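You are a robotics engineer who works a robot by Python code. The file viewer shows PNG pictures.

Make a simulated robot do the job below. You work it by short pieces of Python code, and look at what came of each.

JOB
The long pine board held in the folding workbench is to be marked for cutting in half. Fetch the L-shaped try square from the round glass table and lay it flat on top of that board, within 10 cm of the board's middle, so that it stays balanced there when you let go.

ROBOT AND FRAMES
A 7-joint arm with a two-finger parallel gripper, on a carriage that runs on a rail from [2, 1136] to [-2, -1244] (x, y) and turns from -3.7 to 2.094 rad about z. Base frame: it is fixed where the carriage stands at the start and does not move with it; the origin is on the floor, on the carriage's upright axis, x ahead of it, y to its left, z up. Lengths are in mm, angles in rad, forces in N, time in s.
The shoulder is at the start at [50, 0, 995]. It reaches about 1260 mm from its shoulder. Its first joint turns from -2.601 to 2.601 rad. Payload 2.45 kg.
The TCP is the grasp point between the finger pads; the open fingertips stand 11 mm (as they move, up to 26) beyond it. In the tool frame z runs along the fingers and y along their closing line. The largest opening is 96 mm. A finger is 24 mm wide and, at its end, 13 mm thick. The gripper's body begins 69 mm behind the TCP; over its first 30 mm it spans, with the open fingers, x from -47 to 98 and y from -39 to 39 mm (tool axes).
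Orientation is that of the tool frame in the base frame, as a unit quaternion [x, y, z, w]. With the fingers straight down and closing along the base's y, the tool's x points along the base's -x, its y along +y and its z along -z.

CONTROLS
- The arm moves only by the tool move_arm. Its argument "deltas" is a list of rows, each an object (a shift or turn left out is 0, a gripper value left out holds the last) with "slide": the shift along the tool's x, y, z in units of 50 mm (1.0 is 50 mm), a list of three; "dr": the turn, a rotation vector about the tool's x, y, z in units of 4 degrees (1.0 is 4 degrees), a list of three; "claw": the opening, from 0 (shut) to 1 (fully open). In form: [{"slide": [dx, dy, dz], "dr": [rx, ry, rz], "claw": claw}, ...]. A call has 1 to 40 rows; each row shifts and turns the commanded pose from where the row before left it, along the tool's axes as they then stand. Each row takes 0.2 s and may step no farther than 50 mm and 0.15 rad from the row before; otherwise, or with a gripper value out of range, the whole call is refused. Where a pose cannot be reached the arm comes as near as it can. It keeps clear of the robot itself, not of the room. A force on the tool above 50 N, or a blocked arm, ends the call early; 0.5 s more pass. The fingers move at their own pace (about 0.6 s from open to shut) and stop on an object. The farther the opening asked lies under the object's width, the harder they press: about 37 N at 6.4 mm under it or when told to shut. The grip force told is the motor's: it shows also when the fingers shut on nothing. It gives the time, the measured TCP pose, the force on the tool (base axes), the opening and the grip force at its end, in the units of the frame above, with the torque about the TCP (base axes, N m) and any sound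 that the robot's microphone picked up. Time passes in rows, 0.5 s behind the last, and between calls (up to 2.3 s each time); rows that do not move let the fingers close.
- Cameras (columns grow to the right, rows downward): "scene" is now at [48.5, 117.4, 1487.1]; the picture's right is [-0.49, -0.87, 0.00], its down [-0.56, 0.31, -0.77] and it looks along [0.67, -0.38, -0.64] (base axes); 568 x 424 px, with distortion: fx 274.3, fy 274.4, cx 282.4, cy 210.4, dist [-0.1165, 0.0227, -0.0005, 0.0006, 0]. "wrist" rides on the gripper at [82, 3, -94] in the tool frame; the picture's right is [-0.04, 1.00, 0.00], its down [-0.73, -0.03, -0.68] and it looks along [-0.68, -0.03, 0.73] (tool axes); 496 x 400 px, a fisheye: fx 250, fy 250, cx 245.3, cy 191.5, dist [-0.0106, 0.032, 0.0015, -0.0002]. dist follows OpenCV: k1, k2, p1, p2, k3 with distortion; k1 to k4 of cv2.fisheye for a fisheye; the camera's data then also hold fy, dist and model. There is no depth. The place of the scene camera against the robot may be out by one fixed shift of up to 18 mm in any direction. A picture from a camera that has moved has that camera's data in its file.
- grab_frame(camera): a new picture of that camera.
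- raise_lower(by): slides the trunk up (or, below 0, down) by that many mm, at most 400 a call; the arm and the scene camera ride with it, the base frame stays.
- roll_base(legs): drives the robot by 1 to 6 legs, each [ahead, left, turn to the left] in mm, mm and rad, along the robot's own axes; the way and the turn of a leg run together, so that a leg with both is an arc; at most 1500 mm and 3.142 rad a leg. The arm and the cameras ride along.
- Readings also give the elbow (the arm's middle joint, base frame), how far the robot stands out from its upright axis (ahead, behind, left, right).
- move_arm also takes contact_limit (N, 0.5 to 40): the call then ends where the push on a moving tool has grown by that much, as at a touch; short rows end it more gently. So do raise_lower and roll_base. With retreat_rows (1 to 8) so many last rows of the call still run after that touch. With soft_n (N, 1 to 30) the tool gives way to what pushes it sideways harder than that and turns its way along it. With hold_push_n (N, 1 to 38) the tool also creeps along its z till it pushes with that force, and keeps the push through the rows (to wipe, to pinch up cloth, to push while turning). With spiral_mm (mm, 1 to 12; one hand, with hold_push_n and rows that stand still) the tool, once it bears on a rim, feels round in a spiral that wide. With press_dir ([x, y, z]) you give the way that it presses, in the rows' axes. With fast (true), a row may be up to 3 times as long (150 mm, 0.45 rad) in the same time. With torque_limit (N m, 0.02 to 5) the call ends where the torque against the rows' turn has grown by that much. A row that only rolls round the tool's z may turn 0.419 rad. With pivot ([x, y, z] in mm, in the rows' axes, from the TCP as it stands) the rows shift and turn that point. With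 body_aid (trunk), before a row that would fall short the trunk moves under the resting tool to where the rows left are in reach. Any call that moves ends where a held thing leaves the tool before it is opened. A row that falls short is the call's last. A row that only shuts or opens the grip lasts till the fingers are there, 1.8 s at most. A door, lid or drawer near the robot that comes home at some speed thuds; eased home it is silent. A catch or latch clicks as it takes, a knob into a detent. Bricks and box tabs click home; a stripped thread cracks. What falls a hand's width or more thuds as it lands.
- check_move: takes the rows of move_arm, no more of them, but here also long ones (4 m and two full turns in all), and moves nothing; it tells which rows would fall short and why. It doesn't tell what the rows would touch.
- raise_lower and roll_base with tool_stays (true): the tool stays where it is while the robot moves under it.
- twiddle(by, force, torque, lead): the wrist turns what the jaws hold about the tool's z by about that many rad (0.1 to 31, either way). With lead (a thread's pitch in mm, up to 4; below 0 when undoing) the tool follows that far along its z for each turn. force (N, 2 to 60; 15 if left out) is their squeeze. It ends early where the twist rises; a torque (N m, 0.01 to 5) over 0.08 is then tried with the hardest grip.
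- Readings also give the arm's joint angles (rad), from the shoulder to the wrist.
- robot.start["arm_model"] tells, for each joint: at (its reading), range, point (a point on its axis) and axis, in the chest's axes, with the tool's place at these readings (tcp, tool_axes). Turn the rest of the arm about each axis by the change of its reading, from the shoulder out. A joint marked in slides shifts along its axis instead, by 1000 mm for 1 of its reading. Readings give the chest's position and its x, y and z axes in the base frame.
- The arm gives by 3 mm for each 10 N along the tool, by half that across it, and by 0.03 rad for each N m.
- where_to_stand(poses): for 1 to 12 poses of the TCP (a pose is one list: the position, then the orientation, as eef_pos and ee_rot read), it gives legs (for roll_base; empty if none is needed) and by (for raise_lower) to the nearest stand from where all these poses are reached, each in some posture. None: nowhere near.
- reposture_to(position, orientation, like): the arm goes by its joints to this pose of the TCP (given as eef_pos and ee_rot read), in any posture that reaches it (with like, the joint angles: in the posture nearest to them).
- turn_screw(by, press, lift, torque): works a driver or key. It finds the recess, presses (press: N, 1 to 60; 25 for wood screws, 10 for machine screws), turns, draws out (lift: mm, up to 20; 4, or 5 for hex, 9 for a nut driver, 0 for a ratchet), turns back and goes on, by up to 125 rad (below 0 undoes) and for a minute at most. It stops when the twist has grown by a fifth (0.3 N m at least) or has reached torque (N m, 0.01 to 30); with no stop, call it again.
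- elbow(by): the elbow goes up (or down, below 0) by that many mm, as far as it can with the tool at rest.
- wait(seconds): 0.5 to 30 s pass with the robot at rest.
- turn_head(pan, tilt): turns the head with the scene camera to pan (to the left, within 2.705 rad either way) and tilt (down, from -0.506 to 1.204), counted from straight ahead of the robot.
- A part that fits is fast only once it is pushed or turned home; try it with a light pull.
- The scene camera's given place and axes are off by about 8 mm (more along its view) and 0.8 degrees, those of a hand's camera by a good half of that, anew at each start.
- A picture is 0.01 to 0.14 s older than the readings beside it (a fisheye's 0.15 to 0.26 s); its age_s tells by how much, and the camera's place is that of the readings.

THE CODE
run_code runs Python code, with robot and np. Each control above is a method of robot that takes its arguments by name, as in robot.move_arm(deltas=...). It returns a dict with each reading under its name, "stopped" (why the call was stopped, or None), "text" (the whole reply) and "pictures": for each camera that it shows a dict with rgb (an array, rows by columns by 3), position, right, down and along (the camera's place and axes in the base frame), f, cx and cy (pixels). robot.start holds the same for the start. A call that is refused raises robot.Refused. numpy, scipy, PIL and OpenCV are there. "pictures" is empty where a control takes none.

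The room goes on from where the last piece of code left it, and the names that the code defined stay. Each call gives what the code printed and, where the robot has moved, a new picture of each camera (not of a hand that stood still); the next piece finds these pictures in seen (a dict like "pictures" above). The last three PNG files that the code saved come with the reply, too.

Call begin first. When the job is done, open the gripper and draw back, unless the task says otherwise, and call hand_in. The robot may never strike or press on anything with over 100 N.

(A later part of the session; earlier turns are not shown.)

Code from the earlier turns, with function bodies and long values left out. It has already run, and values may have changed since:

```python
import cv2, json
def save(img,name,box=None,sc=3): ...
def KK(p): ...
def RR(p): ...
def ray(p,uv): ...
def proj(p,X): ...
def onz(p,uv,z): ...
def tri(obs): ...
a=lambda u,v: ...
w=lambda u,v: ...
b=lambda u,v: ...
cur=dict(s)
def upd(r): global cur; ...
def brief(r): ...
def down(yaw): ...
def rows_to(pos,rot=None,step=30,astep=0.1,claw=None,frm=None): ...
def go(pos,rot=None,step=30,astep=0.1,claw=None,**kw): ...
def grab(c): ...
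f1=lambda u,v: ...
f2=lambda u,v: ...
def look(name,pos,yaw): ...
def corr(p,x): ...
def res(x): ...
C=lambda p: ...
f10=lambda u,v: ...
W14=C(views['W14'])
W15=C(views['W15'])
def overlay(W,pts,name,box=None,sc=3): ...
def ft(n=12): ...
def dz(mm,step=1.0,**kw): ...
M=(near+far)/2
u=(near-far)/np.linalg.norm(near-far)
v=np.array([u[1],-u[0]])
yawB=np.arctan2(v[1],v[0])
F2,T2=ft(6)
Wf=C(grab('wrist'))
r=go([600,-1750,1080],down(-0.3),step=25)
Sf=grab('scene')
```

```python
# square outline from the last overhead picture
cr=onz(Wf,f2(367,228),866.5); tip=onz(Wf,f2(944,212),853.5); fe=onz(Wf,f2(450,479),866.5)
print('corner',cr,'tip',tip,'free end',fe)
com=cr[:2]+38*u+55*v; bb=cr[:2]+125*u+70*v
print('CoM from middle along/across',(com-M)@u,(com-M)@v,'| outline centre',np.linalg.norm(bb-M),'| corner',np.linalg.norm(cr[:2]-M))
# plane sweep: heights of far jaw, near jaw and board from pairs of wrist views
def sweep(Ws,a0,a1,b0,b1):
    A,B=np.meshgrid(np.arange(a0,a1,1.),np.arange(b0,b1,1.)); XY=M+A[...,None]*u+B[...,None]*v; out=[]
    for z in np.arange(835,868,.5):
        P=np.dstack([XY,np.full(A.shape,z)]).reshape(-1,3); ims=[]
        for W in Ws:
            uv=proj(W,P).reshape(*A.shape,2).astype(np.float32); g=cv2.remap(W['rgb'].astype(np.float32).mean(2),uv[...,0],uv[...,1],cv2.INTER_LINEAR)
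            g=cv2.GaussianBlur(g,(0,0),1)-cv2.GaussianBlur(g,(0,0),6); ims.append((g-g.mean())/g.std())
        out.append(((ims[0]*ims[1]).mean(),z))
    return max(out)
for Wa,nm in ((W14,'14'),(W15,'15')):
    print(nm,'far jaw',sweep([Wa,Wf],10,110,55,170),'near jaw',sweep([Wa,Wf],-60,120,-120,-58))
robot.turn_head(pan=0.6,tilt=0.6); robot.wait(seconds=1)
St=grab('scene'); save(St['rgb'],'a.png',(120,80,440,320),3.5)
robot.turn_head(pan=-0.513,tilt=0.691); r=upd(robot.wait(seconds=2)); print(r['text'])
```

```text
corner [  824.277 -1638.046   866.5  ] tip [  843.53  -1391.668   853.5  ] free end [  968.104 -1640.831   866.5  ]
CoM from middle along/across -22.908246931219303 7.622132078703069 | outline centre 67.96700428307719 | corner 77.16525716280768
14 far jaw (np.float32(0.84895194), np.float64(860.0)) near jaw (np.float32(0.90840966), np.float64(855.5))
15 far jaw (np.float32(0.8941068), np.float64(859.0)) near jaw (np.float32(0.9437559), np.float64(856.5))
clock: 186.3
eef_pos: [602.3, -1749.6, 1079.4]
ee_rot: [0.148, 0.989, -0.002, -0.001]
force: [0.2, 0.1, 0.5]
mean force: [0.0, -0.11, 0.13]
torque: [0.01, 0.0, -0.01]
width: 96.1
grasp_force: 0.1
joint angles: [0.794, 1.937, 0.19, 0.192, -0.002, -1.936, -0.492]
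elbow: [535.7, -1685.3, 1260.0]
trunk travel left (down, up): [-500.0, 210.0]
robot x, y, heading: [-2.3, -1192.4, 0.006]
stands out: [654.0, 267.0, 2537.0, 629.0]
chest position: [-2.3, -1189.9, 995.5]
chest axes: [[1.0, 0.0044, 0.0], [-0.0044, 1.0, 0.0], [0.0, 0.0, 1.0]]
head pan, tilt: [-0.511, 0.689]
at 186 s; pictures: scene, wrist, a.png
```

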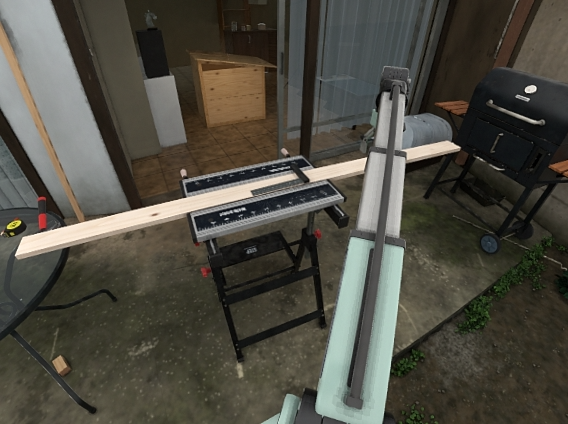

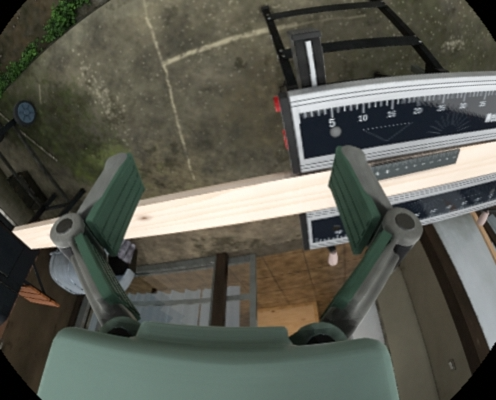

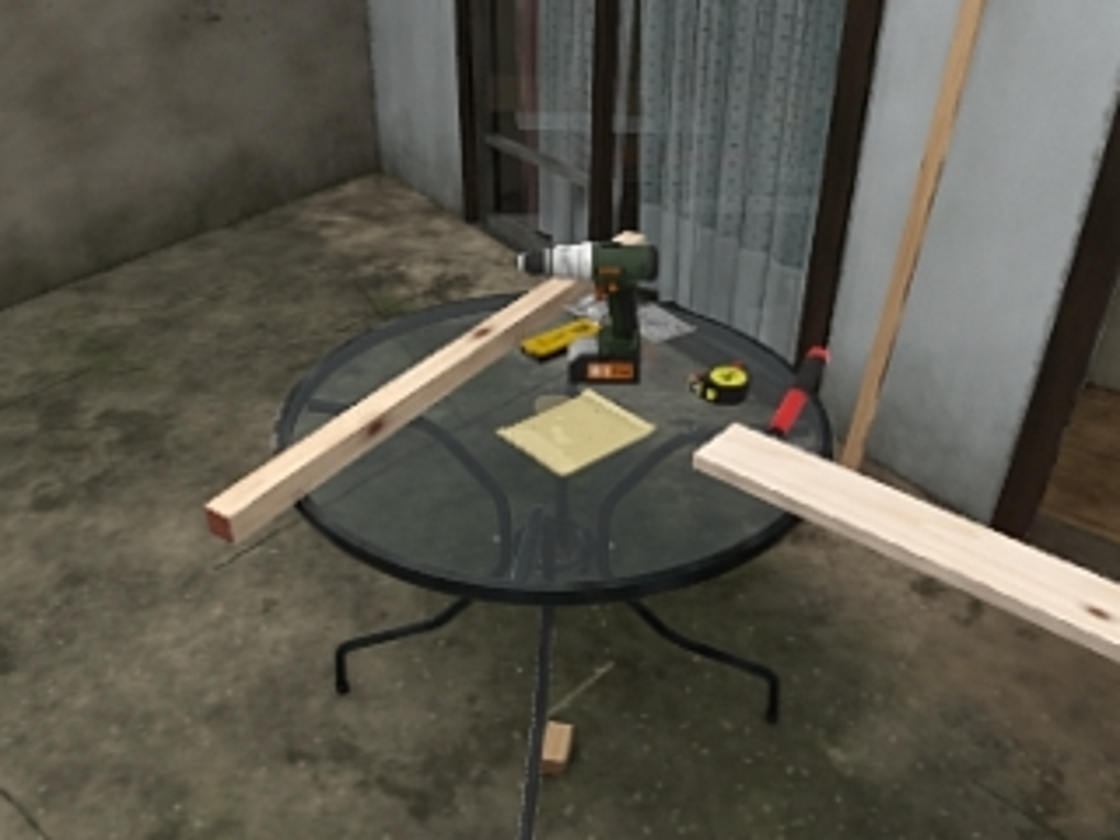

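```python
r=go([760,-1620,1020],down(yawB),step=25)
Ws=[]
for nm,p in (('A',[830,-1660,950]),('B',[830,-1560,950]),('Cc',[920,-1610,960])):
    Ws.append(C(look(nm,p,yawB)))
r=go([760,-1620,1060],down(yawB),step=20)
for i,j in ((0,1),(0,2),(1,2)):
    P=[Ws[i],Ws[j]]
    print(i,j,'far jaw',sweep(P,-20,60,75,160),'near jaw',sweep(P,-60,60,-110,-58),'board',sweep(P,-20,80,5,38),'blade',sweep(P,-20,60,-42,-15))
save(Ws[0]['rgb'],'a.png',(130,20,430,260),4);save(Ws[1]['rgb'],'b.png',(60,20,360,260),4)
```

```text
{'stopped': None, 'clock': 188.6, 'eef_pos': [758.1, -1619.1, 1022.1], 'ee_rot': [0.04, 0.999, 0.004, 0.0], 'force': [0.2, -0.5, -0.4], 'torque': [-0.05, -0.01, 0.0], 'width': 96.1, 'grasp_force': 0.0, 'joint angles': [0.548, 1.855, 0.202, 0.202, 0.005, -1.861, -0.463], 'robot x, y, heading': [-2.3, -1192.4, 0.006]}
{'stopped': None, 'clock': 190.0, 'eef_pos': [830.1, -1660.7, 950.2], 'ee_rot': [0.041, 0.999, 0.001, -0.002], 'force': [-0.1, 0.0, -0.1], 'torque': [0.01, 0.04, 0.02], 'width': 96.1, 'grasp_force': 0.1, 'joint angles': [0.545, 1.756, 0.234, 0.236, -0.002, -1.761, -0.461], 'robot x, y, heading': [-2.3, -1192.4, 0.006]}
{'stopped': None, 'clock': 192.1, 'eef_pos': [830.3, -1559.9, 948.3], 'ee_rot': [0.04, 0.999, -0.002, 0.002], 'force': [-0.3, 0.3, -0.2], 'torque': [-0.02, 0.0, 0.04], 'width': 96.1, 'grasp_force': 0.0, 'joint angles': [0.445, 1.765, 0.209, 0.211, -0.002, -1.759, -0.361], 'robot x, y, heading': [-2.3, -1192.4, 0.006]}
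{'stopped': None, 'clock': 194.0, 'eef_pos': [919.8, -1609.5, 958.8], 'ee_rot': [0.04, 0.999, -0.001, 0.002], 'force': [0.0, 0.2, -0.1], 'torque': [-0.04, 0.02, -0.01], 'width': 96.1, 'grasp_force': 0.0, 'joint angles': [0.452, 1.756, 0.262, 0.262, -0.002, -1.752, -0.367], 'robot x, y, heading': [-2.3, -1192.4, 0.006]}
{'stopped': None, 'clock': 197.2, 'eef_pos': [762.7, -1620.2, 1062.4], 'ee_rot': [0.04, 0.999, 0.0, -0.002], 'force': [-0.3, 0.4, 0.3], 'torque': [0.01, 0.02, 0.02], 'width': 96.1, 'grasp_force': 0.0, 'joint angles': [0.546, 1.899, 0.211, 0.211, 0.0, -1.902, -0.461], 'robot x, y, heading': [-2.3, -1192.4, 0.007]}
0 1 far jaw (np.float32(0.7296), np.float64(853.5)) near jaw (np.float32(0.92839825), np.float64(867.5)) board (np.float32(0.3964388), np.float64(865.0)) blade (np.float32(0.9081722), np.float64(860.0))
code30:14: RuntimeWarning: invalid value encountered in divide
  g=cv2.GaussianBlur(g,(0,0),1)-cv2.GaussianBlur(g,(0,0),6); ims.append((g-g.mean())/g.std())
0 2 far jaw (np.float32(0.7917267), np.float64(851.5)) near jaw (np.float32(nan), np.float64(835.0)) board (np.float32(0.21269937), np.float64(853.5)) blade (np.float32(0.44851363), np.float64(855.0))
1 2 far jaw (np.float32(0.96897113), np.float64(855.0)) near jaw (np.float32(nan), np.float64(835.0)) board (np.float32(0.87936264), np.float64(853.0)) blade (np.float32(0.46064028), np.float64(857.0))
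at 197 s; pictures: scene, wrist, a.png, b.png
```

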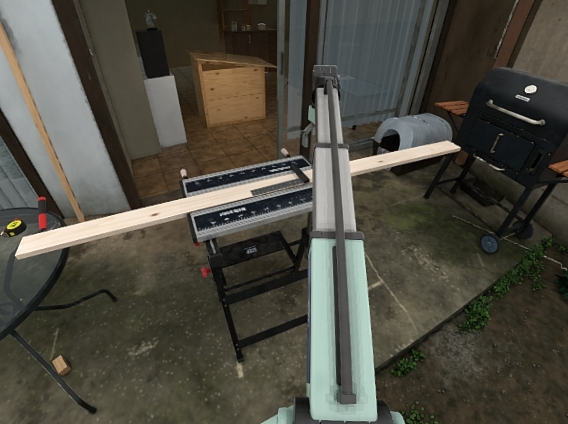

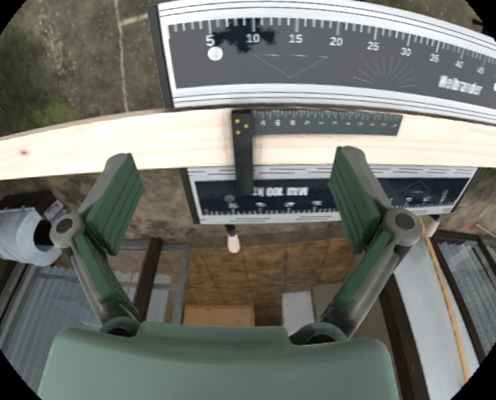

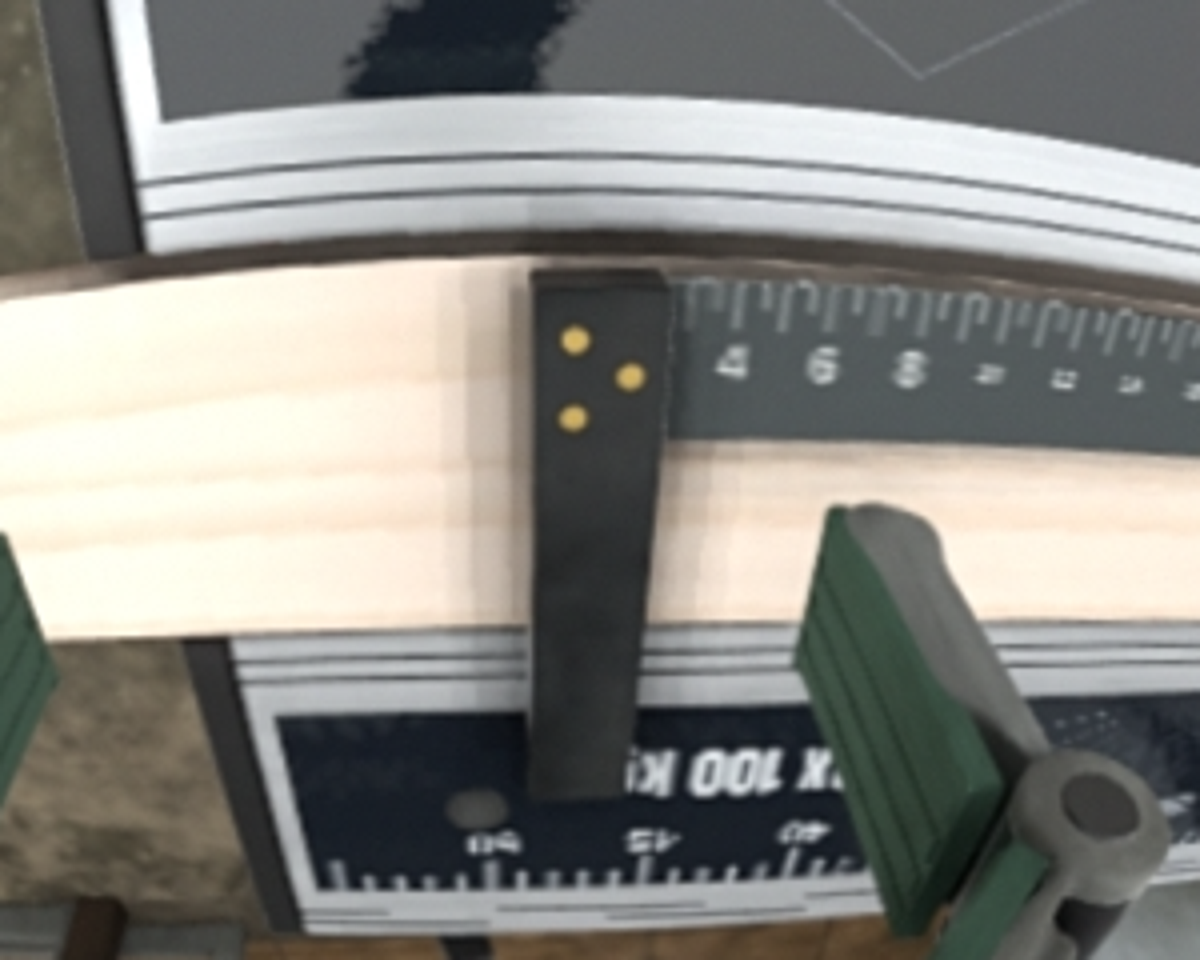

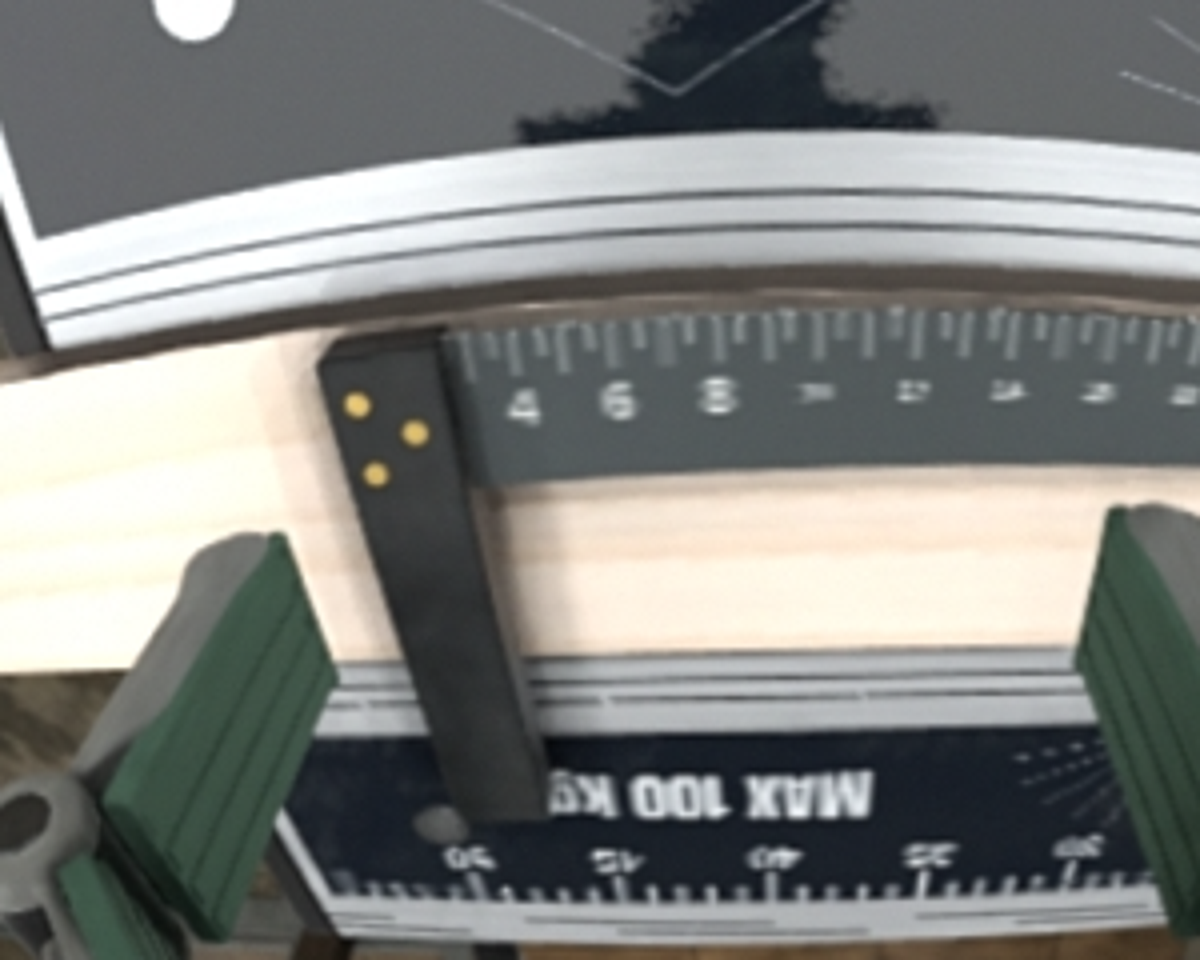

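```python
r=go([520,-1700,1080],down(yawB),step=25)
r=upd(robot.wait(seconds=3)); brief(r)
```

```text
{'stopped': None, 'clock': 200.1, 'eef_pos': [519.4, -1699.7, 1081.5], 'ee_rot': [0.04, 0.999, 0.001, -0.002], 'force': [0.0, -0.3, 0.2], 'torque': [0.02, 0.0, 0.0], 'width': 96.1, 'grasp_force': 0.1, 'joint angles': [0.829, 1.981, 0.148, 0.148, -0.002, -1.984, -0.744], 'robot x, y, heading': [-2.3, -1192.4, 0.007]}
{'stopped': None, 'clock': 203.1, 'eef_pos': [519.6, -1699.8, 1081.4], 'ee_rot': [0.04, 0.999, 0.0, -0.002], 'force': [0.5, -0.5, 0.0], 'torque': [0.03, 0.0, -0.01], 'width': 96.1, 'grasp_force': 0.1, 'joint angles': [0.827, 1.981, 0.148, 0.148, -0.002, -1.984, -0.744], 'robot x, y, heading': [-2.3, -1192.4, 0.006]}
at 203 s; pictures: scene, wrist
```

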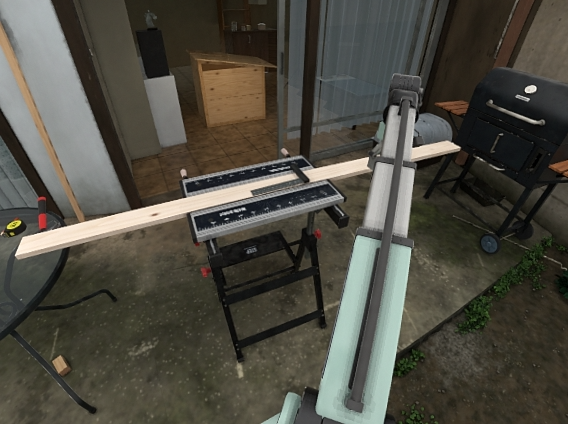

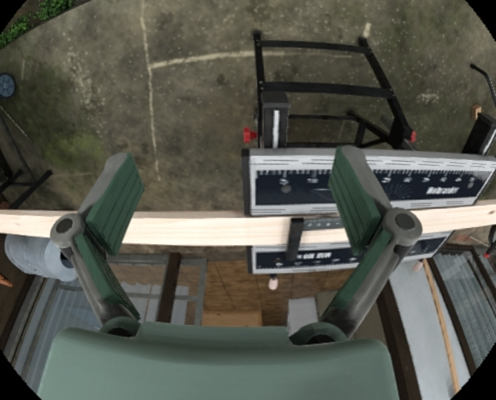

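Request:
hand_in()

```text
Handed in.
```

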